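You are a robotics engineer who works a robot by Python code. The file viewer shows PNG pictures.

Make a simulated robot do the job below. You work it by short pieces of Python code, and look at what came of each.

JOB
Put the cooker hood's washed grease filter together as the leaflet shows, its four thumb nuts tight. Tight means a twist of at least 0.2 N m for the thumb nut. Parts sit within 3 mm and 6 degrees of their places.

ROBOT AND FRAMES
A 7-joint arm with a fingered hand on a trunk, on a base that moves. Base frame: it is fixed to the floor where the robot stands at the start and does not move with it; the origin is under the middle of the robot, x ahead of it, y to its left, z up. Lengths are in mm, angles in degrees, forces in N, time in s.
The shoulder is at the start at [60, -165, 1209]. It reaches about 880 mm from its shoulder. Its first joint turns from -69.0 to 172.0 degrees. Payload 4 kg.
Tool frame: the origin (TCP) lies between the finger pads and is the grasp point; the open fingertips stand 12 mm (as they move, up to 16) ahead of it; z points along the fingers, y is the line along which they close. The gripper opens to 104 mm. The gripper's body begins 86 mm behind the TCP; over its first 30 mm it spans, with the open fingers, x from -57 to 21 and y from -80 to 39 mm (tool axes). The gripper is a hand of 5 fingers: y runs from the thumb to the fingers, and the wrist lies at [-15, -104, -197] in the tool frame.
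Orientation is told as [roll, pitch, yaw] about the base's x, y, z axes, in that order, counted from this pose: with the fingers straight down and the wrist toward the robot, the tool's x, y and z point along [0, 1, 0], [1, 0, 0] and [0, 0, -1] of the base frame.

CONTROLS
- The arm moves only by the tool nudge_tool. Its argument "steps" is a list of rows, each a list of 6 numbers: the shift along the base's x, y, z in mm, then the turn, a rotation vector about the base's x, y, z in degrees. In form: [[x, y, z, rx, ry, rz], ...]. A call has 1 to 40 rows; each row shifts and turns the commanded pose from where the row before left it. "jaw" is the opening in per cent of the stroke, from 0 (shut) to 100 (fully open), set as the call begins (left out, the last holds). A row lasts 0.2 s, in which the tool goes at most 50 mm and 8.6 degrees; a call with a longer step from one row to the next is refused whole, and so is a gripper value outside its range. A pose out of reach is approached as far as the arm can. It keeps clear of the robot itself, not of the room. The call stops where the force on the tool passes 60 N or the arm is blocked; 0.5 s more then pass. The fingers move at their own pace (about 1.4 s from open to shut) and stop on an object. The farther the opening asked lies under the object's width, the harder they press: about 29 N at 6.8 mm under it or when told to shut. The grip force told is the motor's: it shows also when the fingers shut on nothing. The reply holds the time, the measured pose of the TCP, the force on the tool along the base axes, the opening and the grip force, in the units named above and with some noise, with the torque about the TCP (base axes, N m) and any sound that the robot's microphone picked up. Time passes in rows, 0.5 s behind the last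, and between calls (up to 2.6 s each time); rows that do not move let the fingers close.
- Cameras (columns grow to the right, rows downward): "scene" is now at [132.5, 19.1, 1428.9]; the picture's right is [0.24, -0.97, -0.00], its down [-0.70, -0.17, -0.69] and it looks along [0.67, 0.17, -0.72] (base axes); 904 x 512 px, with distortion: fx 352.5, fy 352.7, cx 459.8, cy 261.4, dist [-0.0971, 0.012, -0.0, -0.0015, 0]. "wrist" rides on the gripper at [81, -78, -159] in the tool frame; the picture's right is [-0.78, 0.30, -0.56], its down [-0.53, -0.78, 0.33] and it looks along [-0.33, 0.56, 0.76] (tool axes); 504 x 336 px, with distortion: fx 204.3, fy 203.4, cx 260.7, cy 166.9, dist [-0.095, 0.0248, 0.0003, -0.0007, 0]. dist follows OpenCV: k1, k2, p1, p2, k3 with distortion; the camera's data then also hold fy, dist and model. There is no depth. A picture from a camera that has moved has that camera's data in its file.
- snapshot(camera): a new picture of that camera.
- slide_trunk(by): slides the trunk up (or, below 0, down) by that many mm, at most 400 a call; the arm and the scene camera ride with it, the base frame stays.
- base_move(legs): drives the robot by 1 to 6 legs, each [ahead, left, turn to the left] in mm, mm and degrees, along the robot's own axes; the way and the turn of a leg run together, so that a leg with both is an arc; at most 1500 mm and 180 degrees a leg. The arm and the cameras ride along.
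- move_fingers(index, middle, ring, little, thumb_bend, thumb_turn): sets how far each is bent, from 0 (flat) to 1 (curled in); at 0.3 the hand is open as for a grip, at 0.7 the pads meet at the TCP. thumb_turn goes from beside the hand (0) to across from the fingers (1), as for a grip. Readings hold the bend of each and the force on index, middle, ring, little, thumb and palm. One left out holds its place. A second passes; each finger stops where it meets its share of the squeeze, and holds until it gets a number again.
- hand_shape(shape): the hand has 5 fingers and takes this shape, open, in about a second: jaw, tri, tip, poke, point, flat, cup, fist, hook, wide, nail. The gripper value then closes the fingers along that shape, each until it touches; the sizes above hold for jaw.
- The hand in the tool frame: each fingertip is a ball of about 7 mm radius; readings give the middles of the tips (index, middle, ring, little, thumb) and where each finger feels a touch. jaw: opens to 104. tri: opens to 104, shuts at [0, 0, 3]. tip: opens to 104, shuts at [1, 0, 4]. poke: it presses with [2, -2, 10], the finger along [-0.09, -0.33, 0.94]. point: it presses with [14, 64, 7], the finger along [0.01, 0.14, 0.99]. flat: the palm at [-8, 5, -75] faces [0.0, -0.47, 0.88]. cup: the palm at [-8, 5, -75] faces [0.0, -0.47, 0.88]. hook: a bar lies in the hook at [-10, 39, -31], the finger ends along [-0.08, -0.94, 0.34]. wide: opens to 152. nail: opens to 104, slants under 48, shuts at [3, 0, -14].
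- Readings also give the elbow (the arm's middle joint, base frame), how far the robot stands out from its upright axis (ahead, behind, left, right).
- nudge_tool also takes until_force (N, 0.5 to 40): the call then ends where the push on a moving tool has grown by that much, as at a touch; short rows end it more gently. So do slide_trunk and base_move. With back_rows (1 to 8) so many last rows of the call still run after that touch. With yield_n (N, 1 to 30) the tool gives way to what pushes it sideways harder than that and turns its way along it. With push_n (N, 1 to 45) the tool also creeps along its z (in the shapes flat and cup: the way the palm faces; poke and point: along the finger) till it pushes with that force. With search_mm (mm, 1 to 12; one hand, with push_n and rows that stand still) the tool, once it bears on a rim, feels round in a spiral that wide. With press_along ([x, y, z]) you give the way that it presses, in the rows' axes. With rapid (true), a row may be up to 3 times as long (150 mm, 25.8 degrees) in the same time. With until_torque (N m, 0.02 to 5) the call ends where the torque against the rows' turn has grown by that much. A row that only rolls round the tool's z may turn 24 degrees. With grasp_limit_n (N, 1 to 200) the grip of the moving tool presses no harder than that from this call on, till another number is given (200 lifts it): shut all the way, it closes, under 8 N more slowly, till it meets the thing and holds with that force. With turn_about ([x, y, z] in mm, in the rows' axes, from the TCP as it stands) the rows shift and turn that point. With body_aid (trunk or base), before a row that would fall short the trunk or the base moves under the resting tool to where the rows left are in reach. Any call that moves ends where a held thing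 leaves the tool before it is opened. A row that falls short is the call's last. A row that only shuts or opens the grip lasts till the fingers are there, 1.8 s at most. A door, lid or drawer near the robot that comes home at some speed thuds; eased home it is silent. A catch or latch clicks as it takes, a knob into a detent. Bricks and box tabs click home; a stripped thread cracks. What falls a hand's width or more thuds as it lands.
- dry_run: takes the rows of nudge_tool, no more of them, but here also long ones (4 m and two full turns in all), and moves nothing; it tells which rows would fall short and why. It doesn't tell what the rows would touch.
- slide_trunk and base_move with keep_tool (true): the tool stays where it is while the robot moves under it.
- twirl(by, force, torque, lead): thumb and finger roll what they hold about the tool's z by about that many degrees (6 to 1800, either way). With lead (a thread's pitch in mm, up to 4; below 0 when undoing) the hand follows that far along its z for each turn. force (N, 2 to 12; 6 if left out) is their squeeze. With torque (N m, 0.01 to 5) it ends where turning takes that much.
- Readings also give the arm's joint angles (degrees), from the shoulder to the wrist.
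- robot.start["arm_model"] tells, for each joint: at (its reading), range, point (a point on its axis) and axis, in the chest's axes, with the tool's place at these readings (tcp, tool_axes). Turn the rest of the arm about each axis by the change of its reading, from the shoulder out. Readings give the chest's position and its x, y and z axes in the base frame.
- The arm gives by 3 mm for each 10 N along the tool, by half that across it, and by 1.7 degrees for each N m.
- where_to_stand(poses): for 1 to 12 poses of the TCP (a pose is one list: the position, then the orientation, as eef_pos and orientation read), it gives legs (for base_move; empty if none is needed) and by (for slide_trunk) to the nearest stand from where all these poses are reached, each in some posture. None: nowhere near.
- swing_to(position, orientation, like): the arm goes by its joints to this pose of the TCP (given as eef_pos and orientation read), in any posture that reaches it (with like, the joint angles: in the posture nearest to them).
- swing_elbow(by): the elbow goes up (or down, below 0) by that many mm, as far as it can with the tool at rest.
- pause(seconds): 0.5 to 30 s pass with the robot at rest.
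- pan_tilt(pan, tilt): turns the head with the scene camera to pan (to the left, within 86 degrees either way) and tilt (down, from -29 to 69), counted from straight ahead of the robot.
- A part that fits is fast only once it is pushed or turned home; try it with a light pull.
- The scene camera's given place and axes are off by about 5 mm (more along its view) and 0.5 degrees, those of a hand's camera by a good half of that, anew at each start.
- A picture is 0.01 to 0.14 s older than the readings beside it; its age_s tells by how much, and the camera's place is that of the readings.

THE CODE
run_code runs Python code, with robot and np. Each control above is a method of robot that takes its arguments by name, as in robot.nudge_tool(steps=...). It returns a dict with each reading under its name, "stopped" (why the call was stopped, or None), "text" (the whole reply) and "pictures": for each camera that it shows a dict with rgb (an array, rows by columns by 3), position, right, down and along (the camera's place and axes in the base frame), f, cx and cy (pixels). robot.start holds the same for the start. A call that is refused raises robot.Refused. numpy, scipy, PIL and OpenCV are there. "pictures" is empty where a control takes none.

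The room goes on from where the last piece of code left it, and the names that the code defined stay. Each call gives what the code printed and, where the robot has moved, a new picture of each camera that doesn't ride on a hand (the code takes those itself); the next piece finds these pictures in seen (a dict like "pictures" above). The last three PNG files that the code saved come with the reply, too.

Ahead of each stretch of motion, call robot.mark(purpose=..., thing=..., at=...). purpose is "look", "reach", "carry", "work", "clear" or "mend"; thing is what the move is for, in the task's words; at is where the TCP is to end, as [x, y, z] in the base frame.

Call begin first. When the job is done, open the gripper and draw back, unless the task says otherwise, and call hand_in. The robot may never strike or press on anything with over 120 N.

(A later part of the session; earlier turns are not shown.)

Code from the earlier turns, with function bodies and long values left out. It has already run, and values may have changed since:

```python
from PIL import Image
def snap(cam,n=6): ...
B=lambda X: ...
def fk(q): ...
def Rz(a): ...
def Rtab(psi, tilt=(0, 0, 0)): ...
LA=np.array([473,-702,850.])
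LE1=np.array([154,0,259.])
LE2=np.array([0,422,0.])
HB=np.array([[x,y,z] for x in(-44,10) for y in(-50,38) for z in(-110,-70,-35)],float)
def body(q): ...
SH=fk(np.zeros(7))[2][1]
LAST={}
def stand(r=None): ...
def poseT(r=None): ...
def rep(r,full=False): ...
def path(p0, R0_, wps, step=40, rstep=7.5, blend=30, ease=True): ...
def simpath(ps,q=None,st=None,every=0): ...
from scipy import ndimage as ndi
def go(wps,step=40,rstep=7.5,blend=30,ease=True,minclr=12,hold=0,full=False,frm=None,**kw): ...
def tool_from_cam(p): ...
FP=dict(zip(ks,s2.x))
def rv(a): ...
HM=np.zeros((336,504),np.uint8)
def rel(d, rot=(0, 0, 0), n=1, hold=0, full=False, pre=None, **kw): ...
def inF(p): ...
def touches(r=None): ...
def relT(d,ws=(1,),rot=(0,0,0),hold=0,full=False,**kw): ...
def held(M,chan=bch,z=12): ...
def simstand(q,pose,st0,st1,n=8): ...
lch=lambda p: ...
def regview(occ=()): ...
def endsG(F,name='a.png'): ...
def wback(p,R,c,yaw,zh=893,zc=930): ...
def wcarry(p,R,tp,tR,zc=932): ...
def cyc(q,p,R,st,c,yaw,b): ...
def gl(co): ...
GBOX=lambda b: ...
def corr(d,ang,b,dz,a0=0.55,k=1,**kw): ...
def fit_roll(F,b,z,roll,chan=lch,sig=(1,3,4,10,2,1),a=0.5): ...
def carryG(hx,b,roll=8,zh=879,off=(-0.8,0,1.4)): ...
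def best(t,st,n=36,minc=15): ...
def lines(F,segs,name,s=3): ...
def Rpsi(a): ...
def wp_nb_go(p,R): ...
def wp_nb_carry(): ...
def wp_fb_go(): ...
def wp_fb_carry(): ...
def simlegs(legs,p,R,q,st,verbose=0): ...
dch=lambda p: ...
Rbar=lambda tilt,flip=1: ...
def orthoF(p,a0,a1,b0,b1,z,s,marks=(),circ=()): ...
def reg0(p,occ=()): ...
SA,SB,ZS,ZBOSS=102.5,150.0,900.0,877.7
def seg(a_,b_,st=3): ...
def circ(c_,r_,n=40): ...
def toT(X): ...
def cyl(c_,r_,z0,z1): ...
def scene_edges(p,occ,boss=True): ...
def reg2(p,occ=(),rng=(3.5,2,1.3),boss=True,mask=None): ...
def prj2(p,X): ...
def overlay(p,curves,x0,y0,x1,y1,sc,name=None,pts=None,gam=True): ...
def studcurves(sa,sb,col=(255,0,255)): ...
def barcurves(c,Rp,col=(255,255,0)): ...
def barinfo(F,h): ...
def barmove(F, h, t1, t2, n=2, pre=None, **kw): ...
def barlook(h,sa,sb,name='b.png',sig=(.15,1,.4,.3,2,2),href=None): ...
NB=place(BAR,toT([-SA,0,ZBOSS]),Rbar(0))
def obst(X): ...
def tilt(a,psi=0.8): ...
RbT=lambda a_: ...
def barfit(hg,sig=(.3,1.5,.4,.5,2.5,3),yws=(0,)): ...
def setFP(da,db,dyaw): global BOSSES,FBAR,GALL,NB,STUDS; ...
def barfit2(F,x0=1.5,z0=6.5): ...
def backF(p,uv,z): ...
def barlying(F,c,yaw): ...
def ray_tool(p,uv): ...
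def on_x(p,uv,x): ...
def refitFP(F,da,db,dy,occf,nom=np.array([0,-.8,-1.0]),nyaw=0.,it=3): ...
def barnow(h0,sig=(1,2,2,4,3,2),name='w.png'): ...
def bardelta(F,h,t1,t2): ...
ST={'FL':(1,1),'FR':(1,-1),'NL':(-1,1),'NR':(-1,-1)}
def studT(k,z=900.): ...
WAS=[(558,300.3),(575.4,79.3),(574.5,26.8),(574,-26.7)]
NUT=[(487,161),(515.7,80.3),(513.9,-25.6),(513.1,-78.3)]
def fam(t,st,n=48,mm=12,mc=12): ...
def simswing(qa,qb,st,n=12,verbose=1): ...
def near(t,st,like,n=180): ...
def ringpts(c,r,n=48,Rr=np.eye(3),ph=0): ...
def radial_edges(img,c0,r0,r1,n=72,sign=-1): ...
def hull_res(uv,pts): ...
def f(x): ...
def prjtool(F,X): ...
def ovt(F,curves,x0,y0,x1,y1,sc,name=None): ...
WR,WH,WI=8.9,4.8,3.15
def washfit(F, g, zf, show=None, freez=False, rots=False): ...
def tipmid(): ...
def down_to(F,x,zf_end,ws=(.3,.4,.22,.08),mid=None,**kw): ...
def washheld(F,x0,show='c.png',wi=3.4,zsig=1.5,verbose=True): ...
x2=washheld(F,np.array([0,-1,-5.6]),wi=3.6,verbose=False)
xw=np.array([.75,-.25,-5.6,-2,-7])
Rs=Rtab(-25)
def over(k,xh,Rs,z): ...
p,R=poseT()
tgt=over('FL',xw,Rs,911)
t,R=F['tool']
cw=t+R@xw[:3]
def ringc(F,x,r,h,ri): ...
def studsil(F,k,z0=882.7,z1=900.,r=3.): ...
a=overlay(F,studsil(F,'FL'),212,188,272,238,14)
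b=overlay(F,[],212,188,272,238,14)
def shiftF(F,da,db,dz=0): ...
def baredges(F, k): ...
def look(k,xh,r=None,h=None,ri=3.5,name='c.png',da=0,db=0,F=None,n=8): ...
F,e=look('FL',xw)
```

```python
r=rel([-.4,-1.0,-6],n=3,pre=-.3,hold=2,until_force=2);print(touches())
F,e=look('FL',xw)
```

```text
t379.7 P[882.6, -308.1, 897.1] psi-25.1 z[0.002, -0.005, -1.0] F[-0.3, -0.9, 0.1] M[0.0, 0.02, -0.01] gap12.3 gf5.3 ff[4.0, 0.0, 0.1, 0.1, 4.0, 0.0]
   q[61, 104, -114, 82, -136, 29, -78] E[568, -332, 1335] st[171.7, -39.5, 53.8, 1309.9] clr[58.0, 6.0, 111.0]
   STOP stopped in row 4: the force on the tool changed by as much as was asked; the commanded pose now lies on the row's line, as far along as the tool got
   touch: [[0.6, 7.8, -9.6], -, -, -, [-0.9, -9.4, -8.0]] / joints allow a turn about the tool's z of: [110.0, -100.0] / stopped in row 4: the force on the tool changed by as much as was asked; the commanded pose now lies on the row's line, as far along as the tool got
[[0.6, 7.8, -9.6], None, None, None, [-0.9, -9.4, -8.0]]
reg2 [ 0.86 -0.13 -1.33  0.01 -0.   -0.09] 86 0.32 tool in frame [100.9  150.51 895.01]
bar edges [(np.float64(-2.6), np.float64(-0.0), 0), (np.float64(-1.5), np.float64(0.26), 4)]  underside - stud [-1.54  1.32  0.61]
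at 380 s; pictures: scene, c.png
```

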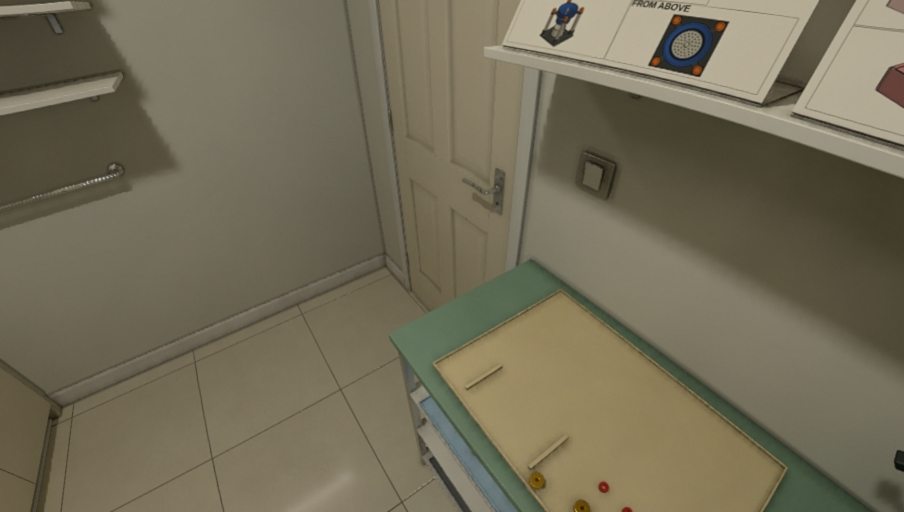

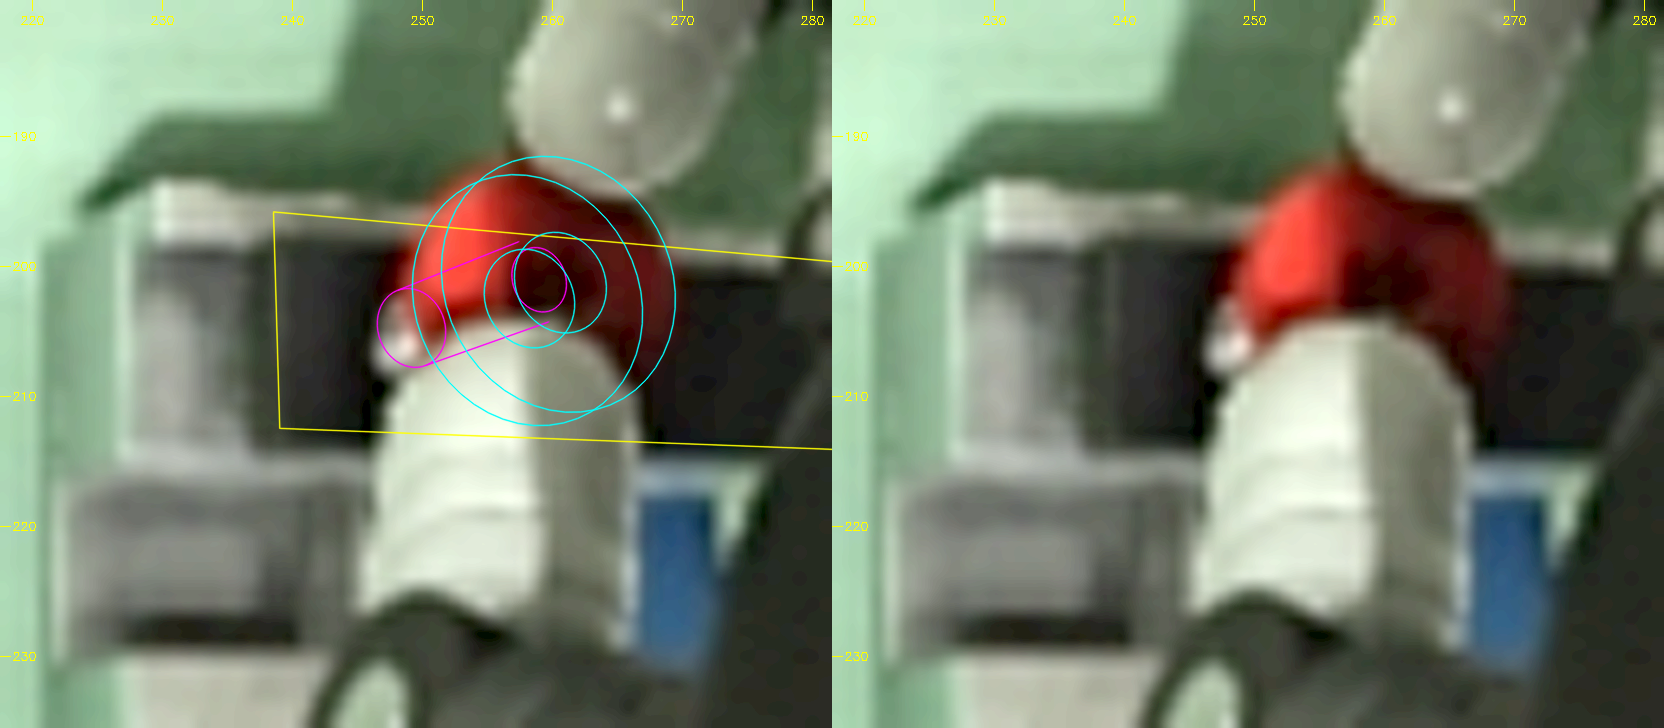

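```python
r=rel([.2,-1.7,0],n=1,hold=1);print(touches())
F,e=look('FL',xw)
```

```text
t380.2 P[882.7, -309.1, 895.1] psi-25.1 z[0.002, -0.005, -1.0] F[-0.2, 1.1, -0.8] M[0.01, -0.02, -0.02] gap11.2 gf4.6 ff[4.2, 0.1, 0.0, 0.0, 4.5, 0.1]
   q[61, 104, -114, 82, -136, 28, -78] E[565, -330, 1334] st[171.7, -39.3, 53.8, 1309.9] clr[59.0, 6.0, 111.0]
   touch: [[-0.8, 8.7, -7.8], -, -, -, [0.0, -8.8, -8.2]] / joints allow a turn about the tool's z of: [110.0, -90.0]
[[-0.8, 8.7, -7.8], None, None, None, [0.0, -8.8, -8.2]]
reg2 [ 0.94 -0.06 -2.44  0.02 -0.01 -0.13] 86 0.31 tool in frame [101.22 148.95 894.66]
bar edges [(np.float64(-2.6), np.float64(-0.0), 0), (np.float64(-1.6), np.float64(0.19), 5)]  underside - stud [-1.21 -0.25  0.26]
at 380 s; pictures: scene, c.png
```

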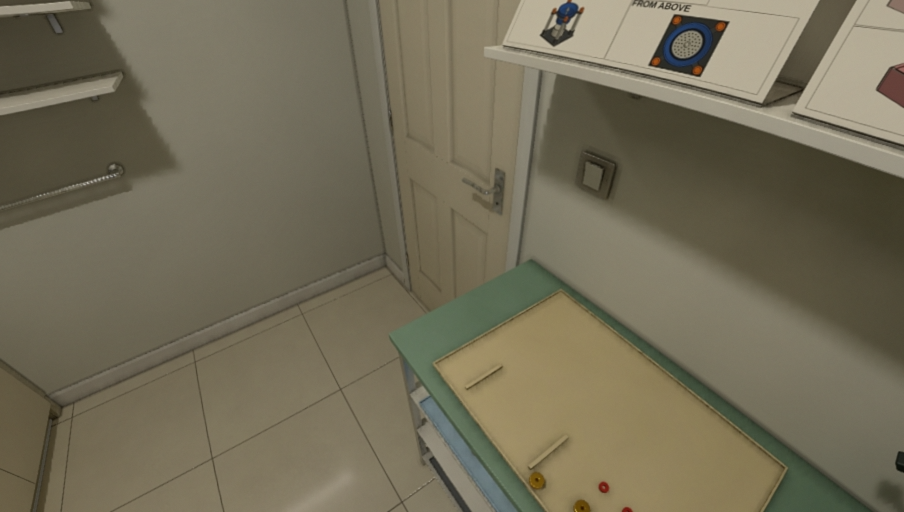

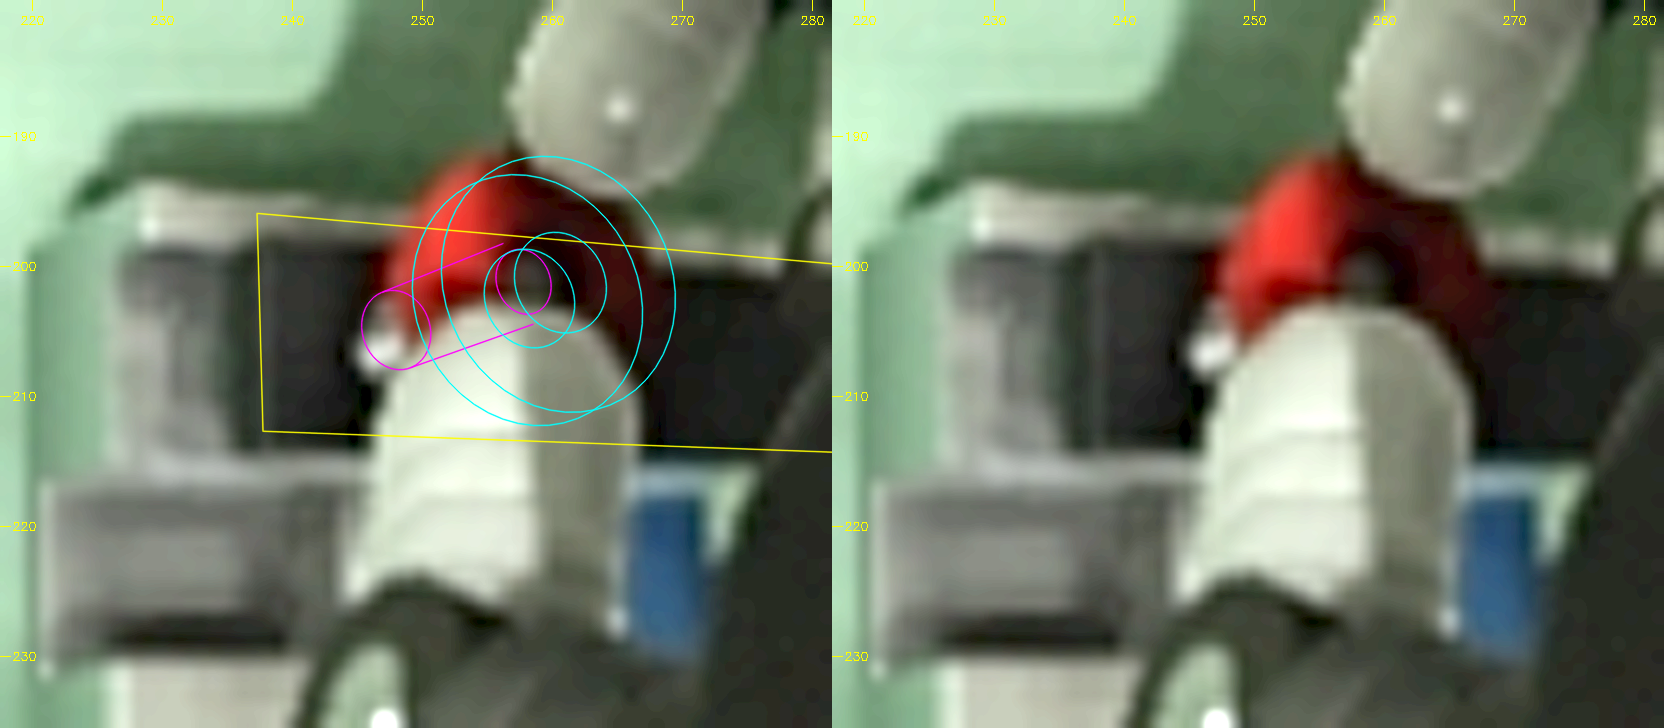

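```python
r=rel([0,.5,-6],n=3,hold=1,until_force=3);print(touches())
F,e=look('FL',xw)
```

```text
t381.2 P[881.5, -308.2, 890.7] psi-25.1 z[0.006, -0.005, -1.0] F[0.0, 1.4, -0.8] M[-0.03, 0.02, 0.04] gap11.1 gf4.7 ff[4.5, 0.1, 0.0, 0.0, 4.2, 0.1]
   q[61, 103, -115, 81, -137, 28, -76] E[569, -331, 1332] st[171.8, -39.5, 53.7, 1309.9] clr[57.0, 6.0, 110.0]
   touch: [[-1.5, 8.0, -8.1], -, -, -, [-1.1, -9.1, -7.8]] / joints allow a turn about the tool's z of: [100.0, -90.0]
[[-1.5, 8.0, -8.1], None, None, None, [-1.1, -9.1, -7.8]]
reg2 [ 0.72  0.84 -1.53  0.01 -0.   -0.09] 80 0.39 tool in frame [101.36 148.87 888.74]
bar edges [(np.float64(-2.6), np.float64(-0.0), 0), (np.float64(-1.5), np.float64(0.42), 3)]  underside - stud [-1.08 -0.32 -5.66]
at 381 s; pictures: scene, c.png
```

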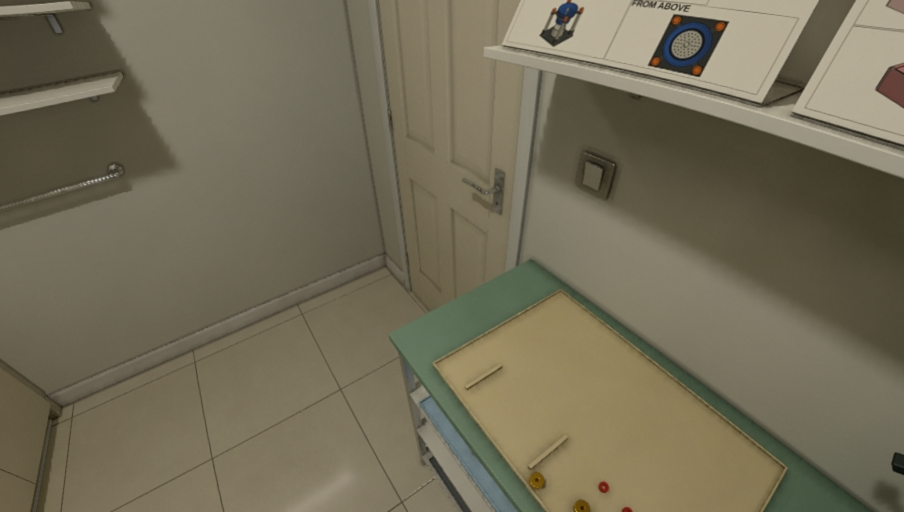

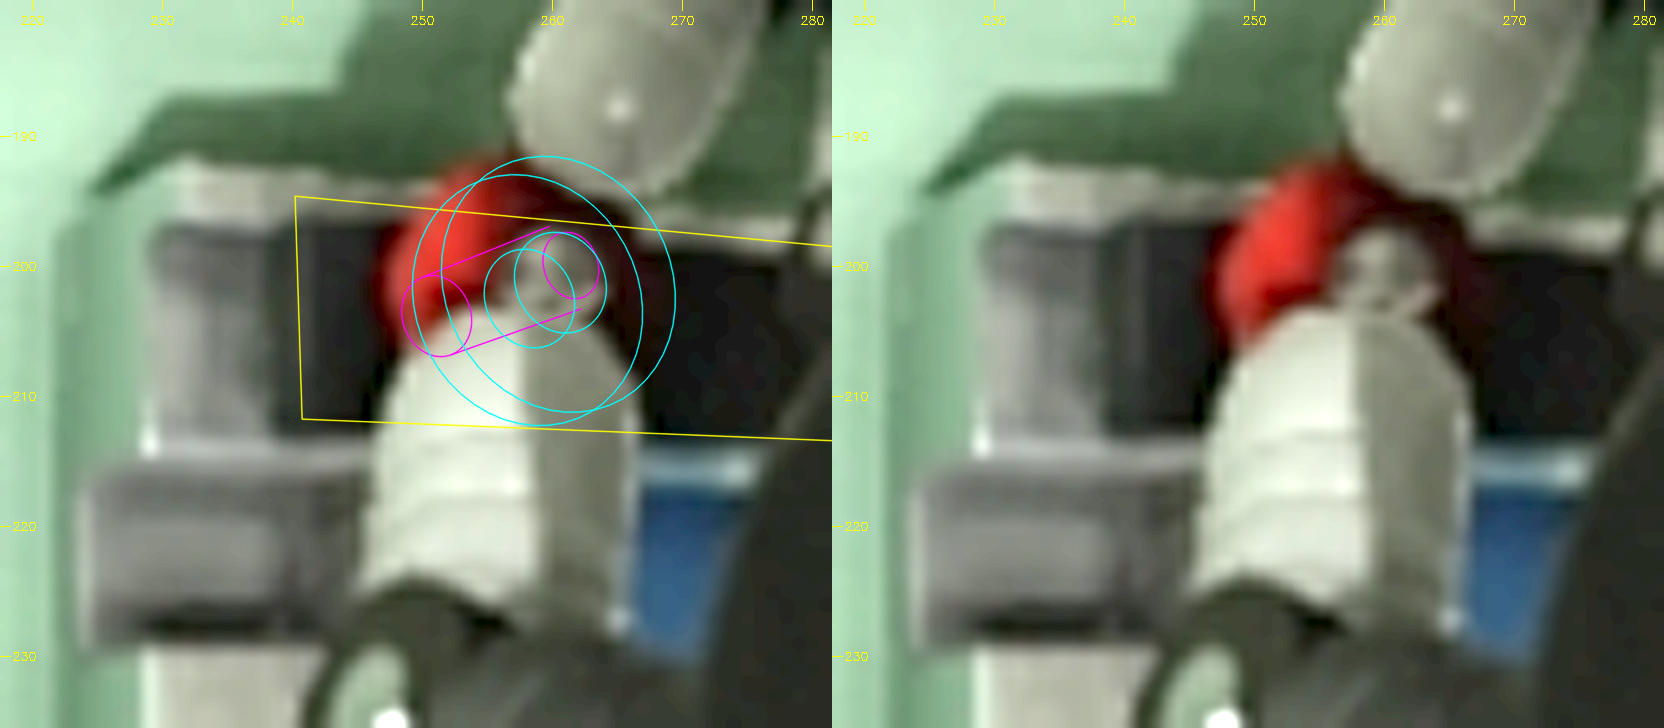

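```python
r=rel([0,.6,-7],n=2,until_force=3)
p,R=poseT()
robot.mark(purpose='clear',thing='red washer',at=B(p+[-8,8,32]).tolist())
rep(robot.nudge_tool(steps=[[0]*6,[0,0,.6,0,0,0]],jaw=21))
go([(p+[0,0,20],R),(p+[-8,8,34],R)],step=16,blend=6)
F,e=look('FL',xw)
Image.fromarray(F['rgb']).resize((1512,1008),Image.BICUBIC).save('w.png')
```

```text
t382.0 P[882.0, -309.5, 883.6] psi-25.1 z[0.006, -0.005, -1.0] F[1.0, -2.0, 0.7] M[0.0, 0.03, 0.01] gap10.5 gf5.0 ff[5.1, 0.1, 0.1, 0.0, 3.7, 0.1]
   q[61, 102, -116, 80, -138, 27, -74] E[573, -326, 1329] st[172.0, -40.0, 53.7, 1309.9] clr[54.0, 6.0, 108.0]
   touch: [[-0.8, 7.8, -8.3], -, -, -, [-0.9, -8.9, -7.7]] / joints allow a turn about the tool's z of: [100.0, -90.0]
t383.7 P[882.2, -307.7, 884.8] psi-25.0 z[0.005, -0.002, -1.0] F[-0.4, 1.1, 0.0] M[0.02, -0.0, -0.01] gap21.3 gf0.1 ff[0.1, 0.0, 0.1, 0.0, 0.0, 0.0]
   q[61, 102, -116, 80, -137, 27, -75] E[577, -326, 1329] st[171.8, -39.5, 53.7, 1309.9] clr[54.0, 6.0, 108.0]
   joints allow a turn about the tool's z of: [100.0, -90.0]
t385.0 P[872.5, -303.9, 917.2] psi-25.0 z[0.006, -0.003, -1.0] F[0.8, 0.6, -0.4] M[0.0, 0.01, 0.02] gap21.3 gf0.0 ff[0.1, 0.1, 0.1, 0.0, 0.1, 0.0]
   q[60, 108, -110, 87, -135, 32, -80] E[554, -340, 1347] st[171.6, -39.7, 53.8, 1309.9] clr[61.0, 15.0, 116.0]
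   joints allow a turn about the tool's z of: [120.0, -110.0]
reg2 [ 0.15  0.37 -1.46  0.01 -0.01 -0.15] 113 0.3 tool in frame [ 92.38 155.48 915.52]
bar edges [(np.float64(-1.4), np.float64(0.28), 10), (np.float64(-1.7), np.float64(0.16), 6)]  underside - stud [-10.05   6.28  21.11]
at 385 s; pictures: scene, c.png, w.png
```

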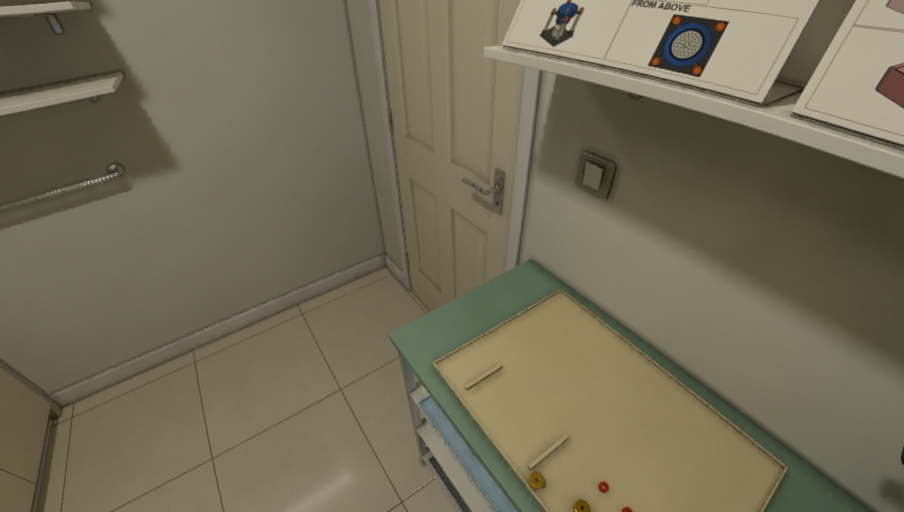

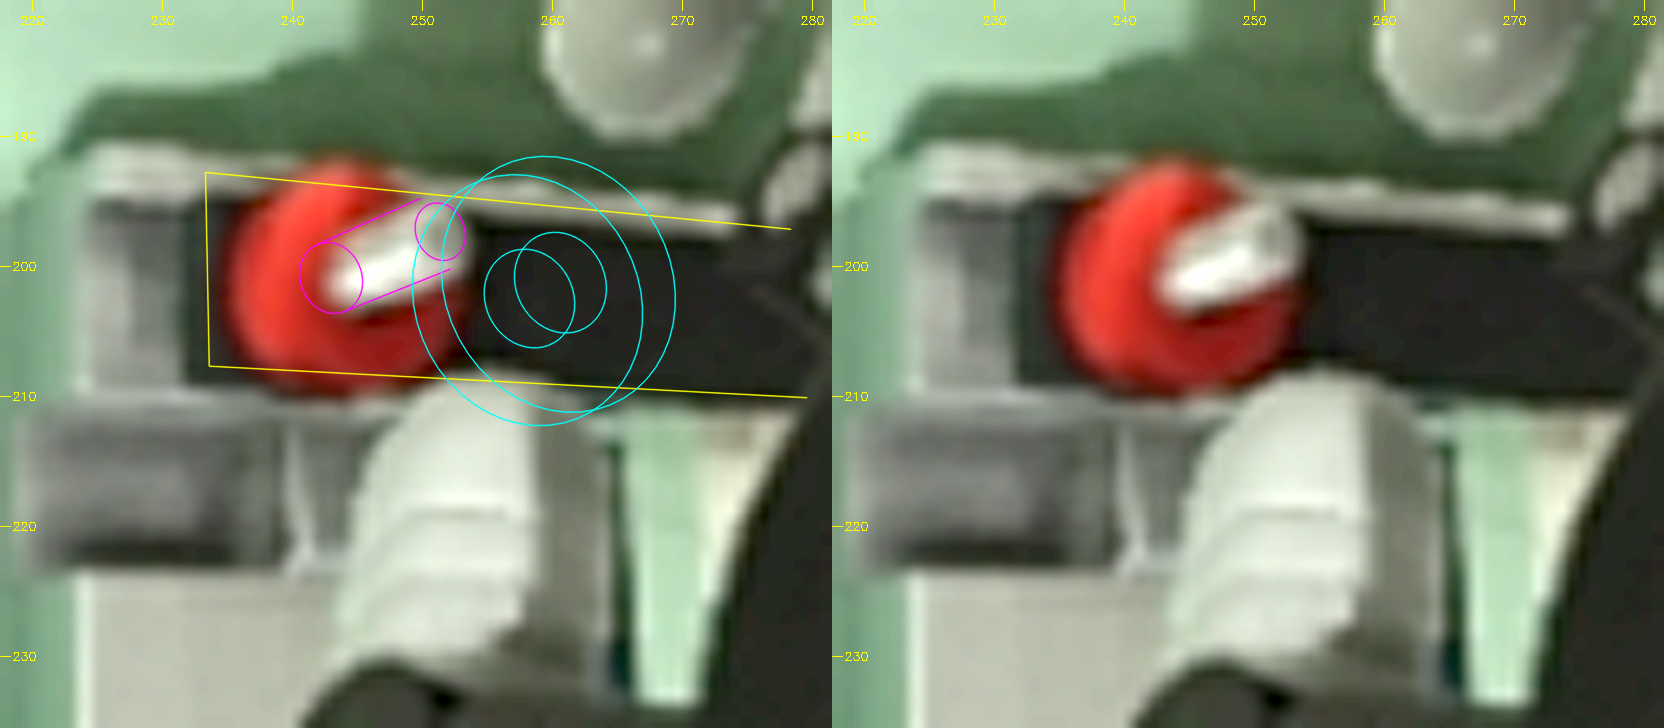

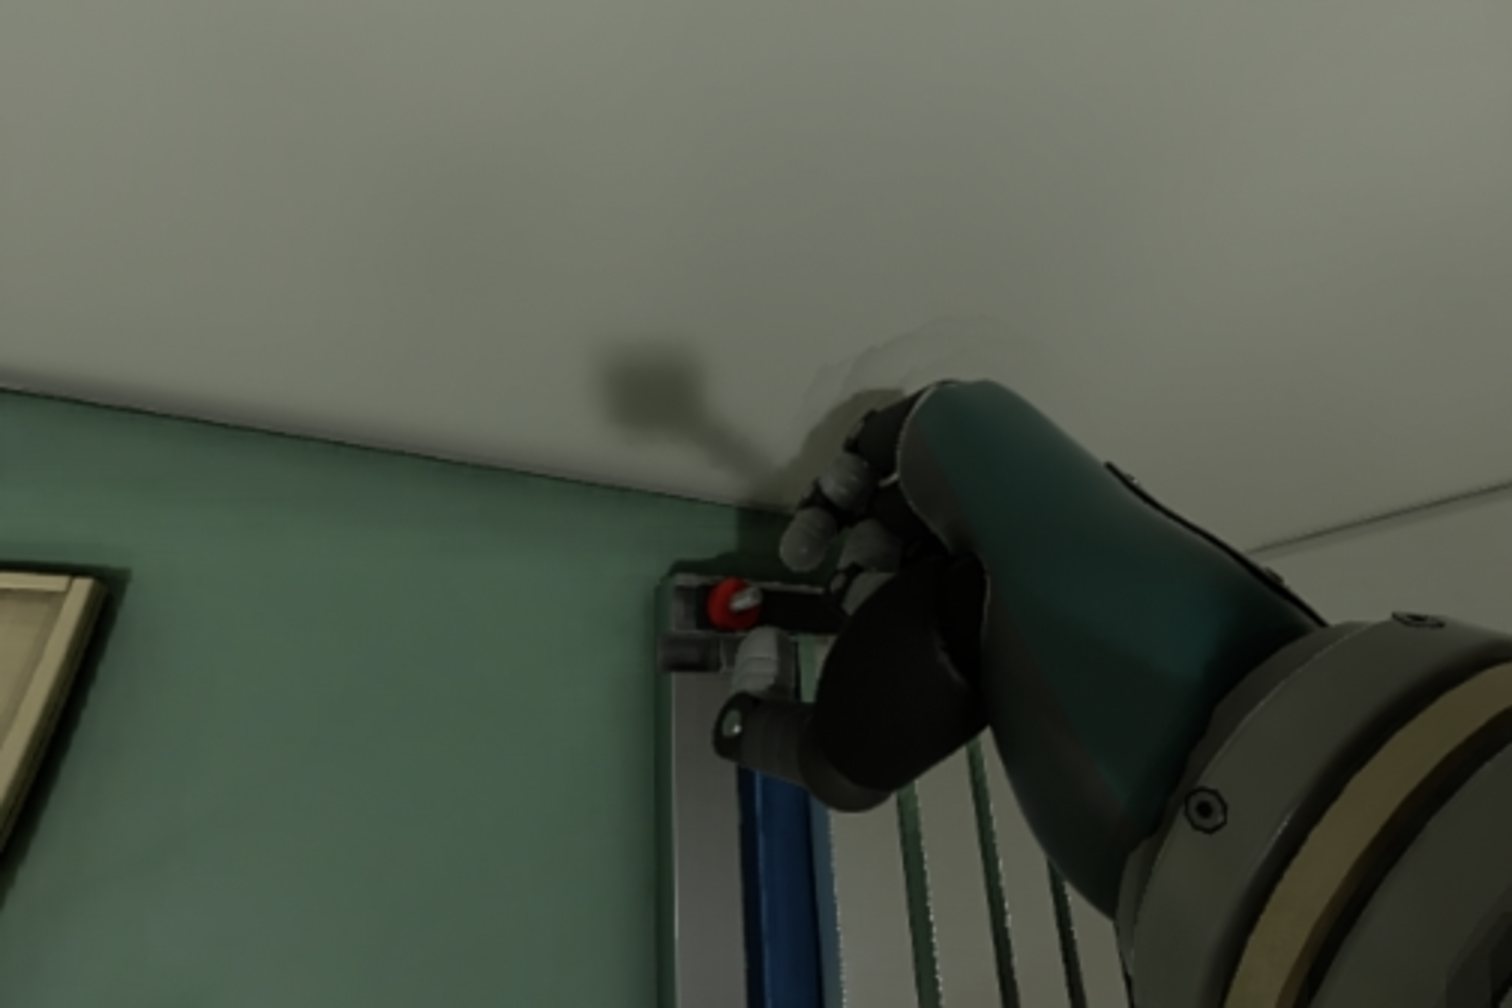

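```python
PSI={'FL':-25,'FR':-25,'NL':-125,'NR':-140}
def via(k,z=930):
    if k=='FL': return [(np.array([790,-170,z]),Rtab(-25))]
    if k=='FR': return [(np.array([790,-200,z]),Rtab(-25)),(np.array([830,-480,z]),Rtab(-25))]
    if k=='NL': return [(np.array([720,-130,z]),Rtab(-85)),(np.array([715,-250,z]),Rtab(-120))]
    if k=='NR': return [(np.array([745,-150,z]),Rtab(-85)),(np.array([765,-300,z]),Rtab(-115)),(np.array([735,-540,z]),Rtab(-138))]
def runlegs(legs,p,R,q,st):
    out=[]
    for w in legs:
        ps=path(p,R,w,38,7.5,25);cl=[];okk=True;dq=0;j6=999
        for x in ps:
            q2,c_,ok=simpath([x],q,st);okk&=ok;cl.append(c_);dq=max(dq,np.abs(q2-q).max());q=q2;j6=min(j6,q[5])
        p,R=ps[-1];out.append((q.round().astype(int).tolist(),np.min(cl,0).tolist(),okk,round(dq),round(j6)))
    return p,R,q,out
def simjob(st1,order,psip=-30,verbose=True,start=None):
    p,R=poseT();q=np.array(LAST['joint angles']);st0=stand();worst=[]
    if start: p,R,q=start
    else:
        p1=np.array([720,-40.,935]);p,R,q,o=runlegs([[(p1,Rtab(psip))]],p,R,q,st0)
        # the base carries the tool along
        p=Rz(st1[2]-st0[2])@(p-[st0[0],st0[1],st0[3]])+[st1[0],st1[1],st1[3]];R=Rz(st1[2]-st0[2])@R
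    back_=[]
    for xy,k,zp in order:
        P_=np.r_[xy,zp];Rp_=Rtab(psip);S_=studT(k,905);Rs=Rtab(PSI[k])
        legs=[back_+[(P_+[10,-10,55],Rp_),(P_,Rp_)],[(P_+[0,0,50],Rp_)]+via(k)+[(S_+[0,0,12],Rs),(S_+[0,0,-22],Rs)]]
        p,R,q,o=runlegs(legs,p,R,q,st1);back_=[(S_+[0,0,20],Rs)]+via(k)[::-1]
        if verbose: print(' ',k,o[0]);print('    ',o[1])
    return q
order=[(WAS[3],'FR',849),(WAS[2],'NR',849),(WAS[1],'NL',849),(NUT[3],'FR',866),(NUT[2],'FL',866),(NUT[1],'NR',866),(NUT[0],'NL',866)]
for st1 in [(173,-200,53.8,1310),(173,-170,45,1330)]:
    print(st1);simjob(st1,order)
```

```text
(173, -200, 53.8, 1310)
  FR ([59, 47, -104, 113, -138, 103, -18], [36.0, 176.0, 99.0, 9.0], True, 6, 86)
     ([23, 96, -109, 58, -106, -5, -87], [23.0, 8.0, 84.0, 8.0], True, 22, -5)
  NR ([60, 40, -101, 105, -135, 103, -22], [23.0, 8.0, 81.0, 8.0], True, 24, -4)
     ([49, 105, -120, 76, -71, 62, -25], [6.0, 40.0, 93.0, 6.0], True, 6, 62)
  NL ([60, 33, -97, 96, -135, 104, -26], [6.0, 40.0, 92.0, 5.0], True, 6, 64)
     ([44, 89, -86, 101, -92, 86, 11], [24.0, 87.0, 98.0, 4.0], True, 5, 86)
  FR ([53, 48, -104, 127, -141, 111, -8], [12.0, 87.0, 96.0, 0.0], True, 8, 88)
     ([22, 96, -109, 58, -105, -5, -87], [17.0, 8.0, 84.0, 2.0], True, 28, -5)
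  FL ([57, 41, -103, 119, -136, 111, -10], [24.0, 8.0, 80.0, 0.0], True, 25, -5)
     ([71, 91, -115, 89, -139, 49, -69], [45.0, 3.0, 95.0, 2.0], True, 7, 49)
  NR ([65, 27, -104, 101, -127, 107, -15], [46.0, 3.0, 95.0, 4.0], True, 6, 51)
     ([57, 106, -124, 76, -75, 64, -24], [6.0, 40.0, 96.0, 3.0], True, 6, 64)
  NL ([65, 14, -101, 84, -125, 107, -20], [6.0, 40.0, 95.0, 1.0], True, 6, 67)
     ([51, 89, -93, 101, -92, 85, 11], [24.0, 87.0, 98.0, 1.0], True, 6, 85)
(173, -170, 45, 1330)
  FR ([57, 40, -105, 110, -143, 102, -22], [26.0, 183.0, 107.0, 10.0], True, 6, 86)
     ([46, 89, -118, 50, -34, 5, -172], [22.0, 8.0, 103.0, 0.0], True, 41, 5)
  NR ([53, 34, -95, 102, -145, 106, -29], [22.0, 8.0, 111.0, 5.0], True, 34, 7)
     ([26, 96, -95, 70, -73, 63, -27], [6.0, 40.0, 110.0, 3.0], True, 6, 63)
  NL ([53, 26, -92, 93, -145, 106, -33], [6.0, 40.0, 109.0, 2.0], True, 5, 65)
     ([32, 79, -69, 96, -100, 92, 8], [18.0, 87.0, 132.0, 1.0], True, 5, 92)
  FR ([49, 44, -103, 124, -148, 111, -15], [-7.0, 87.0, 129.0, 0.0], True, 7, 94)
     ([45, 89, -118, 50, -34, 5, -172], [-2.0, 8.0, 102.0, 0.0], True, 41, 5)
  FL ([60, 35, -110, 117, -138, 108, -11], [23.0, 8.0, 111.0, 4.0], True, 33, 7)
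     ([72, 81, -116, 84, -139, 47, -71], [45.0, 3.0, 94.0, 3.0], True, 6, 47)
  NR ([63, 21, -106, 99, -131, 106, -17], [46.0, 3.0, 93.0, 5.0], True, 6, 49)
     ([48, 96, -113, 70, -76, 65, -26], [6.0, 40.0, 110.0, 4.0], True, 5, 65)
  NL ([63, 7, -104, 83, -129, 106, -22], [6.0, 40.0, 110.0, 3.0], True, 6, 68)
     ([51, 80, -90, 96, -97, 89, 9], [22.0, 87.0, 116.0, 2.0], True, 6, 89)
at 385 s; pictures: none, as the robot has not moved
```

```python
print('here');simjob(stand(),[(WAS[1],'NL',849)],-20,start=(*poseT(),np.array(LAST['joint angles'])))
order=[(WAS[3],'FR',849),(WAS[2],'NR',849),(NUT[3],'FR',866),(NUT[2],'NR',866),(NUT[1],'FL',866),(NUT[0],'NL',866)]
for st1 in [(173,-310,53.8,1310),(173,-330,65,1310),(173,-300,53.8,1280)]:
    print(st1);simjob(st1,order,-10)
```

```text
here
  NL ([59, 56, -111, 123, -149, 98, -23], [38.0, 25.0, 102.0, 9.0], True, 7, 34)
     ([62, 104, -115, 97, -95, 74, -7], [24.0, 87.0, 98.0, 13.0], True, 5, 74)
(173, -310, 53.8, 1310)
  FR ([62, 36, -102, 102, -144, 97, -39], [-42.0, 136.0, 99.0, 11.0], True, 7, 74)
     ([60, 102, -119, 76, -135, 22, -76], [14.0, 8.0, 97.0, 13.0], True, 7, 22)
  NR ([63, 29, -100, 92, -142, 96, -43], [23.0, 8.0, 97.0, 15.0], True, 7, 23)
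     ([35, 103, -98, 89, -76, 66, -7], [6.0, 41.0, 84.0, 3.0], True, 5, 66)
  FR ([56, 38, -100, 116, -147, 108, -31], [-16.0, 40.0, 84.0, 1.0], True, 6, 68)
     ([55, 102, -115, 76, -135, 21, -74], [-9.0, 8.0, 96.0, 2.0], True, 7, 21)
  NR ([58, 31, -98, 107, -145, 107, -35], [-6.0, 8.0, 96.0, 4.0], True, 7, 22)
     ([28, 103, -93, 89, -75, 65, -8], [-1.0, 41.0, 78.0, 0.0], True, 6, 65)
  FL ([63, 17, -97, 85, -140, 102, -42], [6.0, 40.0, 78.0, 0.0], True, 5, 66)
     ([61, 80, -98, 87, -137, 61, -68], [35.0, 3.0, 104.0, 8.0], True, 6, 61)
  NL ([64, 2, -96, 64, -139, 98, -48], [38.0, 3.0, 102.0, 10.0], True, 7, 63)
     ([45, 74, -75, 96, -92, 97, 20], [24.0, 87.0, 137.0, 1.0], True, 6, 97)
(173, -330, 65, 1310)
  FR ([62, 46, -102, 105, -141, 96, -34], [3.0, 186.0, 77.0, 12.0], True, 7, 74)
     ([65, 111, -132, 76, -141, 17, -64], [29.0, 8.0, 70.0, 15.0], True, 7, 17)
  NR ([63, 39, -99, 95, -139, 95, -38], [29.0, 8.0, 69.0, 16.0], True, 8, 17)
     ([43, 109, -117, 89, -68, 58, -11], [6.0, 41.0, 52.0, 8.0], True, 5, 58)
  FR ([55, 47, -98, 119, -145, 107, -26], [3.0, 40.0, 51.0, 3.0], True, 6, 60)
     ([60, 109, -130, 76, -145, 15, -57], [9.0, 8.0, 63.0, 4.0], True, 7, 15)
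  NR ([56, 41, -95, 110, -143, 107, -31], [10.0, 8.0, 61.0, 5.0], True, 8, 15)
     ([33, 107, -111, 89, -64, 55, -13], [6.0, 41.0, 42.0, 2.0], True, 5, 55)
  FL ([59, 28, -90, 89, -141, 104, -41], [6.0, 40.0, 41.0, 0.0], True, 5, 56)
     ([50, 90, -93, 89, -135, 56, -62], [35.0, 3.0, 72.0, 6.0], True, 6, 56)
  NL ([62, 14, -89, 68, -141, 101, -47], [38.0, 3.0, 70.0, 7.0], True, 6, 58)
     ([38, 85, -76, 98, -86, 87, 20], [24.0, 87.0, 91.0, 1.0], True, 7, 87)
(173, -300, 53.8, 1280)
  FR ([64, 39, -101, 108, -142, 101, -39], [-43.0, 145.0, 123.0, 11.0], True, 7, 74)
     ([64, 107, -116, 79, -128, 24, -89], [1.0, 8.0, 121.0, 10.0], True, 7, 24)
  NR ([65, 32, -99, 98, -140, 100, -43], [11.0, 8.0, 121.0, 12.0], True, 7, 26)
     ([43, 108, -101, 92, -79, 71, -9], [6.0, 41.0, 107.0, 0.0], True, 5, 71)
  FR ([62, 39, -103, 122, -142, 110, -28], [-16.0, 40.0, 106.0, 0.0], True, 7, 73)
     ([65, 107, -117, 79, -128, 25, -89], [-9.0, 8.0, 121.0, 1.0], True, 7, 25)
  NR ([64, 33, -101, 113, -139, 109, -31], [-0.0, 8.0, 121.0, 3.0], True, 7, 27)
     ([45, 108, -103, 92, -80, 72, -8], [5.0, 41.0, 109.0, 0.0], True, 5, 72)
  FL ([69, 19, -100, 91, -134, 103, -39], [6.0, 40.0, 108.0, 0.0], True, 5, 74)
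     ([70, 84, -104, 91, -136, 63, -70], [34.0, 3.0, 121.0, 8.0], True, 6, 63)
  NL ([70, 5, -99, 71, -133, 100, -45], [35.0, 3.0, 120.0, 9.0], True, 6, 65)
     ([54, 78, -84, 100, -89, 97, 20], [24.0, 87.0, 142.0, 0.0], True, 6, 97)
at 385 s; pictures: none, as the robot has not moved
```

```python
print(np.round(HB).tolist(),SH,LA,LE1,LE2)
import time
t0=time.time();simjob((173,-200,38,1310),[(WAS[3],'FR',849),(WAS[2],'NR',849)],-15);print(time.time()-t0)
q=np.array([49,105,-120,76,-71,62,-25.]);st_=(173,-200,53.8,1310)
pts,rad,P=body(q);X=pts@Rz(st_[2]).T+[st_[0],st_[1],st_[3]];dl=obst(X)[0]-rad;print(np.round(dl).tolist())
```

```text
[[-44.0, -50.0, -110.0], [-44.0, -50.0, -70.0], [-44.0, -50.0, -35.0], [-44.0, 38.0, -110.0], [-44.0, 38.0, -70.0], [-44.0, 38.0, -35.0], [10.0, -50.0, -110.0], [10.0, -50.0, -70.0], [10.0, -50.0, -35.0], [10.0, 38.0, -110.0], [10.0, 38.0, -70.0], [10.0, 38.0, -35.0]] [  58.34063614 -164.50005257   -0.03143653] [ 473. -702.  850.] [154.   0. 259.] [  0. 422.   0.]
  FR ([60, 33, -104, 110, -150, 101, -39], [-43.0, 138.0, 146.0, 11.0], True, 7, 77)
     ([60, 89, -112, 61, -108, 18, -114], [-2.0, 8.0, 133.0, 11.0], True, 10, 18)
  NR ([61, 25, -103, 101, -147, 100, -41], [14.0, 8.0, 133.0, 11.0], True, 10, 21)
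     ([36, 94, -86, 77, -87, 77, -18], [6.0, 40.0, 151.0, 2.0], True, 5, 77)
0.36602187156677246
[293.0, 269.0, 248.0, 229.0, 213.0, 201.0, 192.0, 188.0, 196.0, 154.0, 114.0, 78.0, 49.0, 37.0, 47.0, 74.0, 78.0, 74.0, 72.0, 72.0, 72.0, 72.0, 58.0, 44.0, 143.0, 95.0, 85.0, 78.0, 10.0, 5.0, 7.0, 102.0, 89.0, 78.0, 39.0, 27.0, 18.0]
at 385 s; pictures: none, as the robot has not moved
```

```python
HB_old=HB.copy()
HS=np.array([(8,29,-66,12.5),(-10,29,-66,12.5),(-27,27,-68,12.5),(-44,21,-72,13),(7,46,-38,10),(-10,17,-24,10),(-27,15,-28,10),(-44,10,-36,10),(8,-10,-95,16),(-42,-10,-95,16),(8,-40,-110,18),(-42,-40,-110,18),(8,-42,-60,14),(2,-38,-30,10),(3,20,-14,8),(3,-20,-14,8)],float)
def body(q):
    x,R,P,A=fk(q);pts=[];rad=[]
    for a,b,r in((P[1],P[3],58),(P[3],P[5],50),(P[5],P[5]+A[6]*120,46)):
        for t in np.linspace(0,1,8): pts.append(a+(b-a)*t);rad.append(r)
    pts.append(x+R@np.array([81,-78,-159.]));rad.append(30)
    for h in HS: pts.append(x+R@h[:3]);rad.append(h[3])
    return np.array(pts),np.array(rad),P
PSI={'FL':-25,'FR':-25,'NL':-125,'NR':-148}
def simall(st1,psip,verbose=False):
    q=np.array([65,105,-112,100,-143,45,-73.]);st0=stand();p=np.array([830,-200,930.]);R=Rtab(-25)
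    q,_,_=simpath([(p,R)],q,st0)
    p=Rz(st1[2]-st0[2])@(p-[st0[0],st0[1],st0[3]])+[st1[0],st1[1],st1[3]];R=Rz(st1[2]-st0[2])@R
    S_=studT('FR',905);Rs=Rtab(PSI['FR']);p,R,q,o=runlegs([[(S_+[0,0,12],Rs),(S_+[0,0,-22],Rs)]],p,R,q,st1);allo=list(o)
    back_=[(S_+[0,0,20],Rs)]+via('FR')[::-1]
    if verbose: print('  FR',o)
    for xy,k,zp in [(WAS[3],'NR',849),(NUT[3],'FR',866),(NUT[2],'NR',866),(NUT[1],'FL',866),(NUT[0],'NL',866)]:
        P_=np.r_[xy,zp];Rp_=Rtab(psip);S_=studT(k,905);Rs=Rtab(PSI[k])
        legs=[back_+[(P_+[10,-10,55],Rp_),(P_,Rp_)],[(P_+[0,0,50],Rp_)]+via(k)+[(S_+[0,0,12],Rs),(S_+[0,0,-22],Rs)]]
        p,R,q,o=runlegs(legs,p,R,q,st1);back_=[(S_+[0,0,20],Rs)]+via(k)[::-1];allo+=o
        if verbose: print(' ',k,o[0]);print('    ',o[1])
    return min(o[1][0] for o in allo),min(o[1][2] for o in allo),min(o[1][3] for o in allo),all(o[2] for o in allo),max(o[3] for o in allo),min(o[4] for o in allo)
for v_ in (-180,-220,-260):
    for h_ in (35,45,55):
        for z_ in (1290,1330):
            print(v_,h_,z_,simall((173,v_,h_,z_),-10))
```

```text
-180 35 1290 (-26.0, 142.0, 0.0, True, 15, 21)
-180 35 1330 (-4.0, 125.0, 0.0, True, 15, 15)
-180 45 1290 (-32.0, 127.0, 0.0, True, 16, 12)
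-180 45 1330 (3.0, 103.0, 1.0, True, 29, 5)
-180 55 1290 (-41.0, 0.0, 0.0, False, 54, -77)
-180 55 1330 (14.0, 73.0, 2.0, True, 28, -13)
-220 35 1290 (-24.0, 137.0, 0.0, True, 13, 26)
-220 35 1330 (-7.0, 124.0, 0.0, True, 12, 20)
-220 45 1290 (-25.0, 129.0, 0.0, True, 11, 17)
-220 45 1330 (2.0, 100.0, 0.0, True, 11, 11)
-220 55 1290 (-13.0, 90.0, 0.0, True, 16, 1)
-220 55 1330 (14.0, 75.0, 0.0, True, 16, 2)
-260 35 1290 (-22.0, 130.0, 0.0, True, 10, 31)
-260 35 1330 (-3.0, 123.0, 0.0, True, 9, 26)
-260 45 1290 (-20.0, 127.0, 0.0, True, 9, 24)
-260 45 1330 (1.0, 100.0, 0.0, True, 9, 18)
-260 55 1290 (-14.0, 97.0, 0.0, True, 9, 13)
-260 55 1330 (14.0, 74.0, 2.0, True, 9, 10)
at 385 s; pictures: none, as the robot has not moved
```

```python
for v_ in (-260,-290,-320):
    for h_ in (45,54):
        for z_ in (1330,1360):
            print(v_,h_,z_,simall((173,v_,h_,z_),-10),simall((173,v_,h_,z_),-25))
simall((173,-290,54,1340),-10,True)
```

```text
-260 45 1330 (1.0, 100.0, 0.0, True, 9, 18) (-5.0, 100.0, 1.0, True, 9, 18)
-260 45 1360 (14.0, 75.0, 5.0, True, 10, 14) (14.0, 75.0, 5.0, True, 10, 14)
-260 54 1330 (14.0, 77.0, 2.0, True, 8, 11) (14.0, 78.0, 2.0, True, 8, 11)
-260 54 1360 (14.0, 59.0, 0.0, False, 24, 7) (14.0, 60.0, 0.0, False, 24, 7)
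-290 45 1330 (1.0, 100.0, 0.0, True, 10, 23) (-5.0, 100.0, 1.0, True, 10, 23)
-290 45 1360 (14.0, 77.0, 4.0, True, 9, 19) (14.0, 77.0, 5.0, True, 10, 19)
-290 54 1330 (14.0, 76.0, 2.0, True, 7, 16) (14.0, 77.0, 2.0, True, 7, 16)
-290 54 1360 (14.0, 54.0, 6.0, True, 14, 12) (14.0, 54.0, 6.0, True, 14, 12)
-320 45 1330 (2.0, 100.0, 0.0, True, 9, 28) (-2.0, 100.0, 0.0, True, 11, 28)
-320 45 1360 (11.0, 78.0, 2.0, True, 10, 24) (5.0, 78.0, 0.0, False, 16, 24)
-320 54 1330 (14.0, 74.0, 1.0, True, 7, 21) (11.0, 75.0, 2.0, True, 9, 21)
-320 54 1360 (14.0, 57.0, 8.0, True, 9, 18) (14.0, 56.0, 8.0, True, 10, 18)
  FR [([66, 98, -132, 69, -140, 15, -66], [62.0, 6.0, 89.0, 15.0], True, 8, 15)]
  NR ([64, 36, -110, 101, -144, 92, -33], [29.0, 6.0, 72.0, 18.0], True, 8, 17)
     ([43, 98, -111, 80, -68, 64, -10], [14.0, 41.0, 73.0, 11.0], True, 5, 64)
  FR ([59, 38, -110, 115, -147, 102, -25], [17.0, 40.0, 73.0, 8.0], True, 6, 66)
     ([64, 97, -131, 69, -141, 15, -65], [28.0, 6.0, 73.0, 9.0], True, 7, 15)
  NR ([62, 31, -109, 107, -142, 101, -28], [29.0, 6.0, 73.0, 11.0], True, 8, 17)
     ([40, 98, -108, 80, -67, 63, -10], [14.0, 41.0, 72.0, 8.0], True, 5, 63)
  FL ([64, 18, -103, 86, -138, 97, -37], [17.0, 40.0, 71.0, 7.0], True, 6, 65)
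     ([65, 79, -108, 84, -138, 55, -64], [50.0, 1.0, 76.0, 13.0], True, 6, 55)
  NL ([64, 4, -102, 66, -136, 94, -43], [52.0, 1.0, 75.0, 14.0], True, 7, 57)
     ([42, 74, -78, 93, -93, 92, 18], [21.0, 87.0, 111.0, 4.0], True, 6, 92)
at 385 s; pictures: none, as the robot has not moved
```

```python
def reach_washer(xy,psi,wps):
    Rw=Rtab(psi);Wp=np.r_[xy,850.]-Rw@np.array([2.5,-.5,0])
    robot.mark(purpose='reach',thing='red washer',at=B(Wp).tolist())
    go(wps+[(Wp+[10,-14,50],Rw),(Wp+[0,0,22],Rw)],jaw=27,grasp_limit_n=5)
    F=snap('wrist',8);t,R=tool_from_cam(F);zf=(R.T@(np.r_[xy,856.3]-t))[2];x=washfit(F,(2.5,0),zf,'c.png');print(tipmid(),t+R@x[:3])
    Image.fromarray(F['rgb']).resize((1512,1008),Image.BICUBIC).save('w.png');return F,x
F,x=reach_washer(np.array(WAS[1])+[1.5,1.5],-20,[(np.array([790,-170,930.]),Rtab(-23))])
```

```text
t388.1 P[577.7, 79.9, 870.7] psi-20.3 z[-0.008, -0.006, -1.0] F[-0.7, -0.4, -0.1] M[0.02, -0.0, -0.01] gap27.6 gf0.1 ff[0.0, 0.1, 0.1, 0.0, 0.1, 0.1]
   q[59, 59, -108, 126, -148, 101, -25] E[657, -120, 1203] st[171.3, -36.2, 53.7, 1310.4] clr[132.0, 219.0, 167.0]
   joints allow a turn about the tool's z of: [230.0, -20.0]
washer in tool [ 1.26 -2.15 14.64 -0.    0.  ] res 0.09
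[  1.7  -0.6 -14. ] [575.22045487  81.85919982 856.3063111 ]
at 388 s; pictures: scene, c.png, w.png
```

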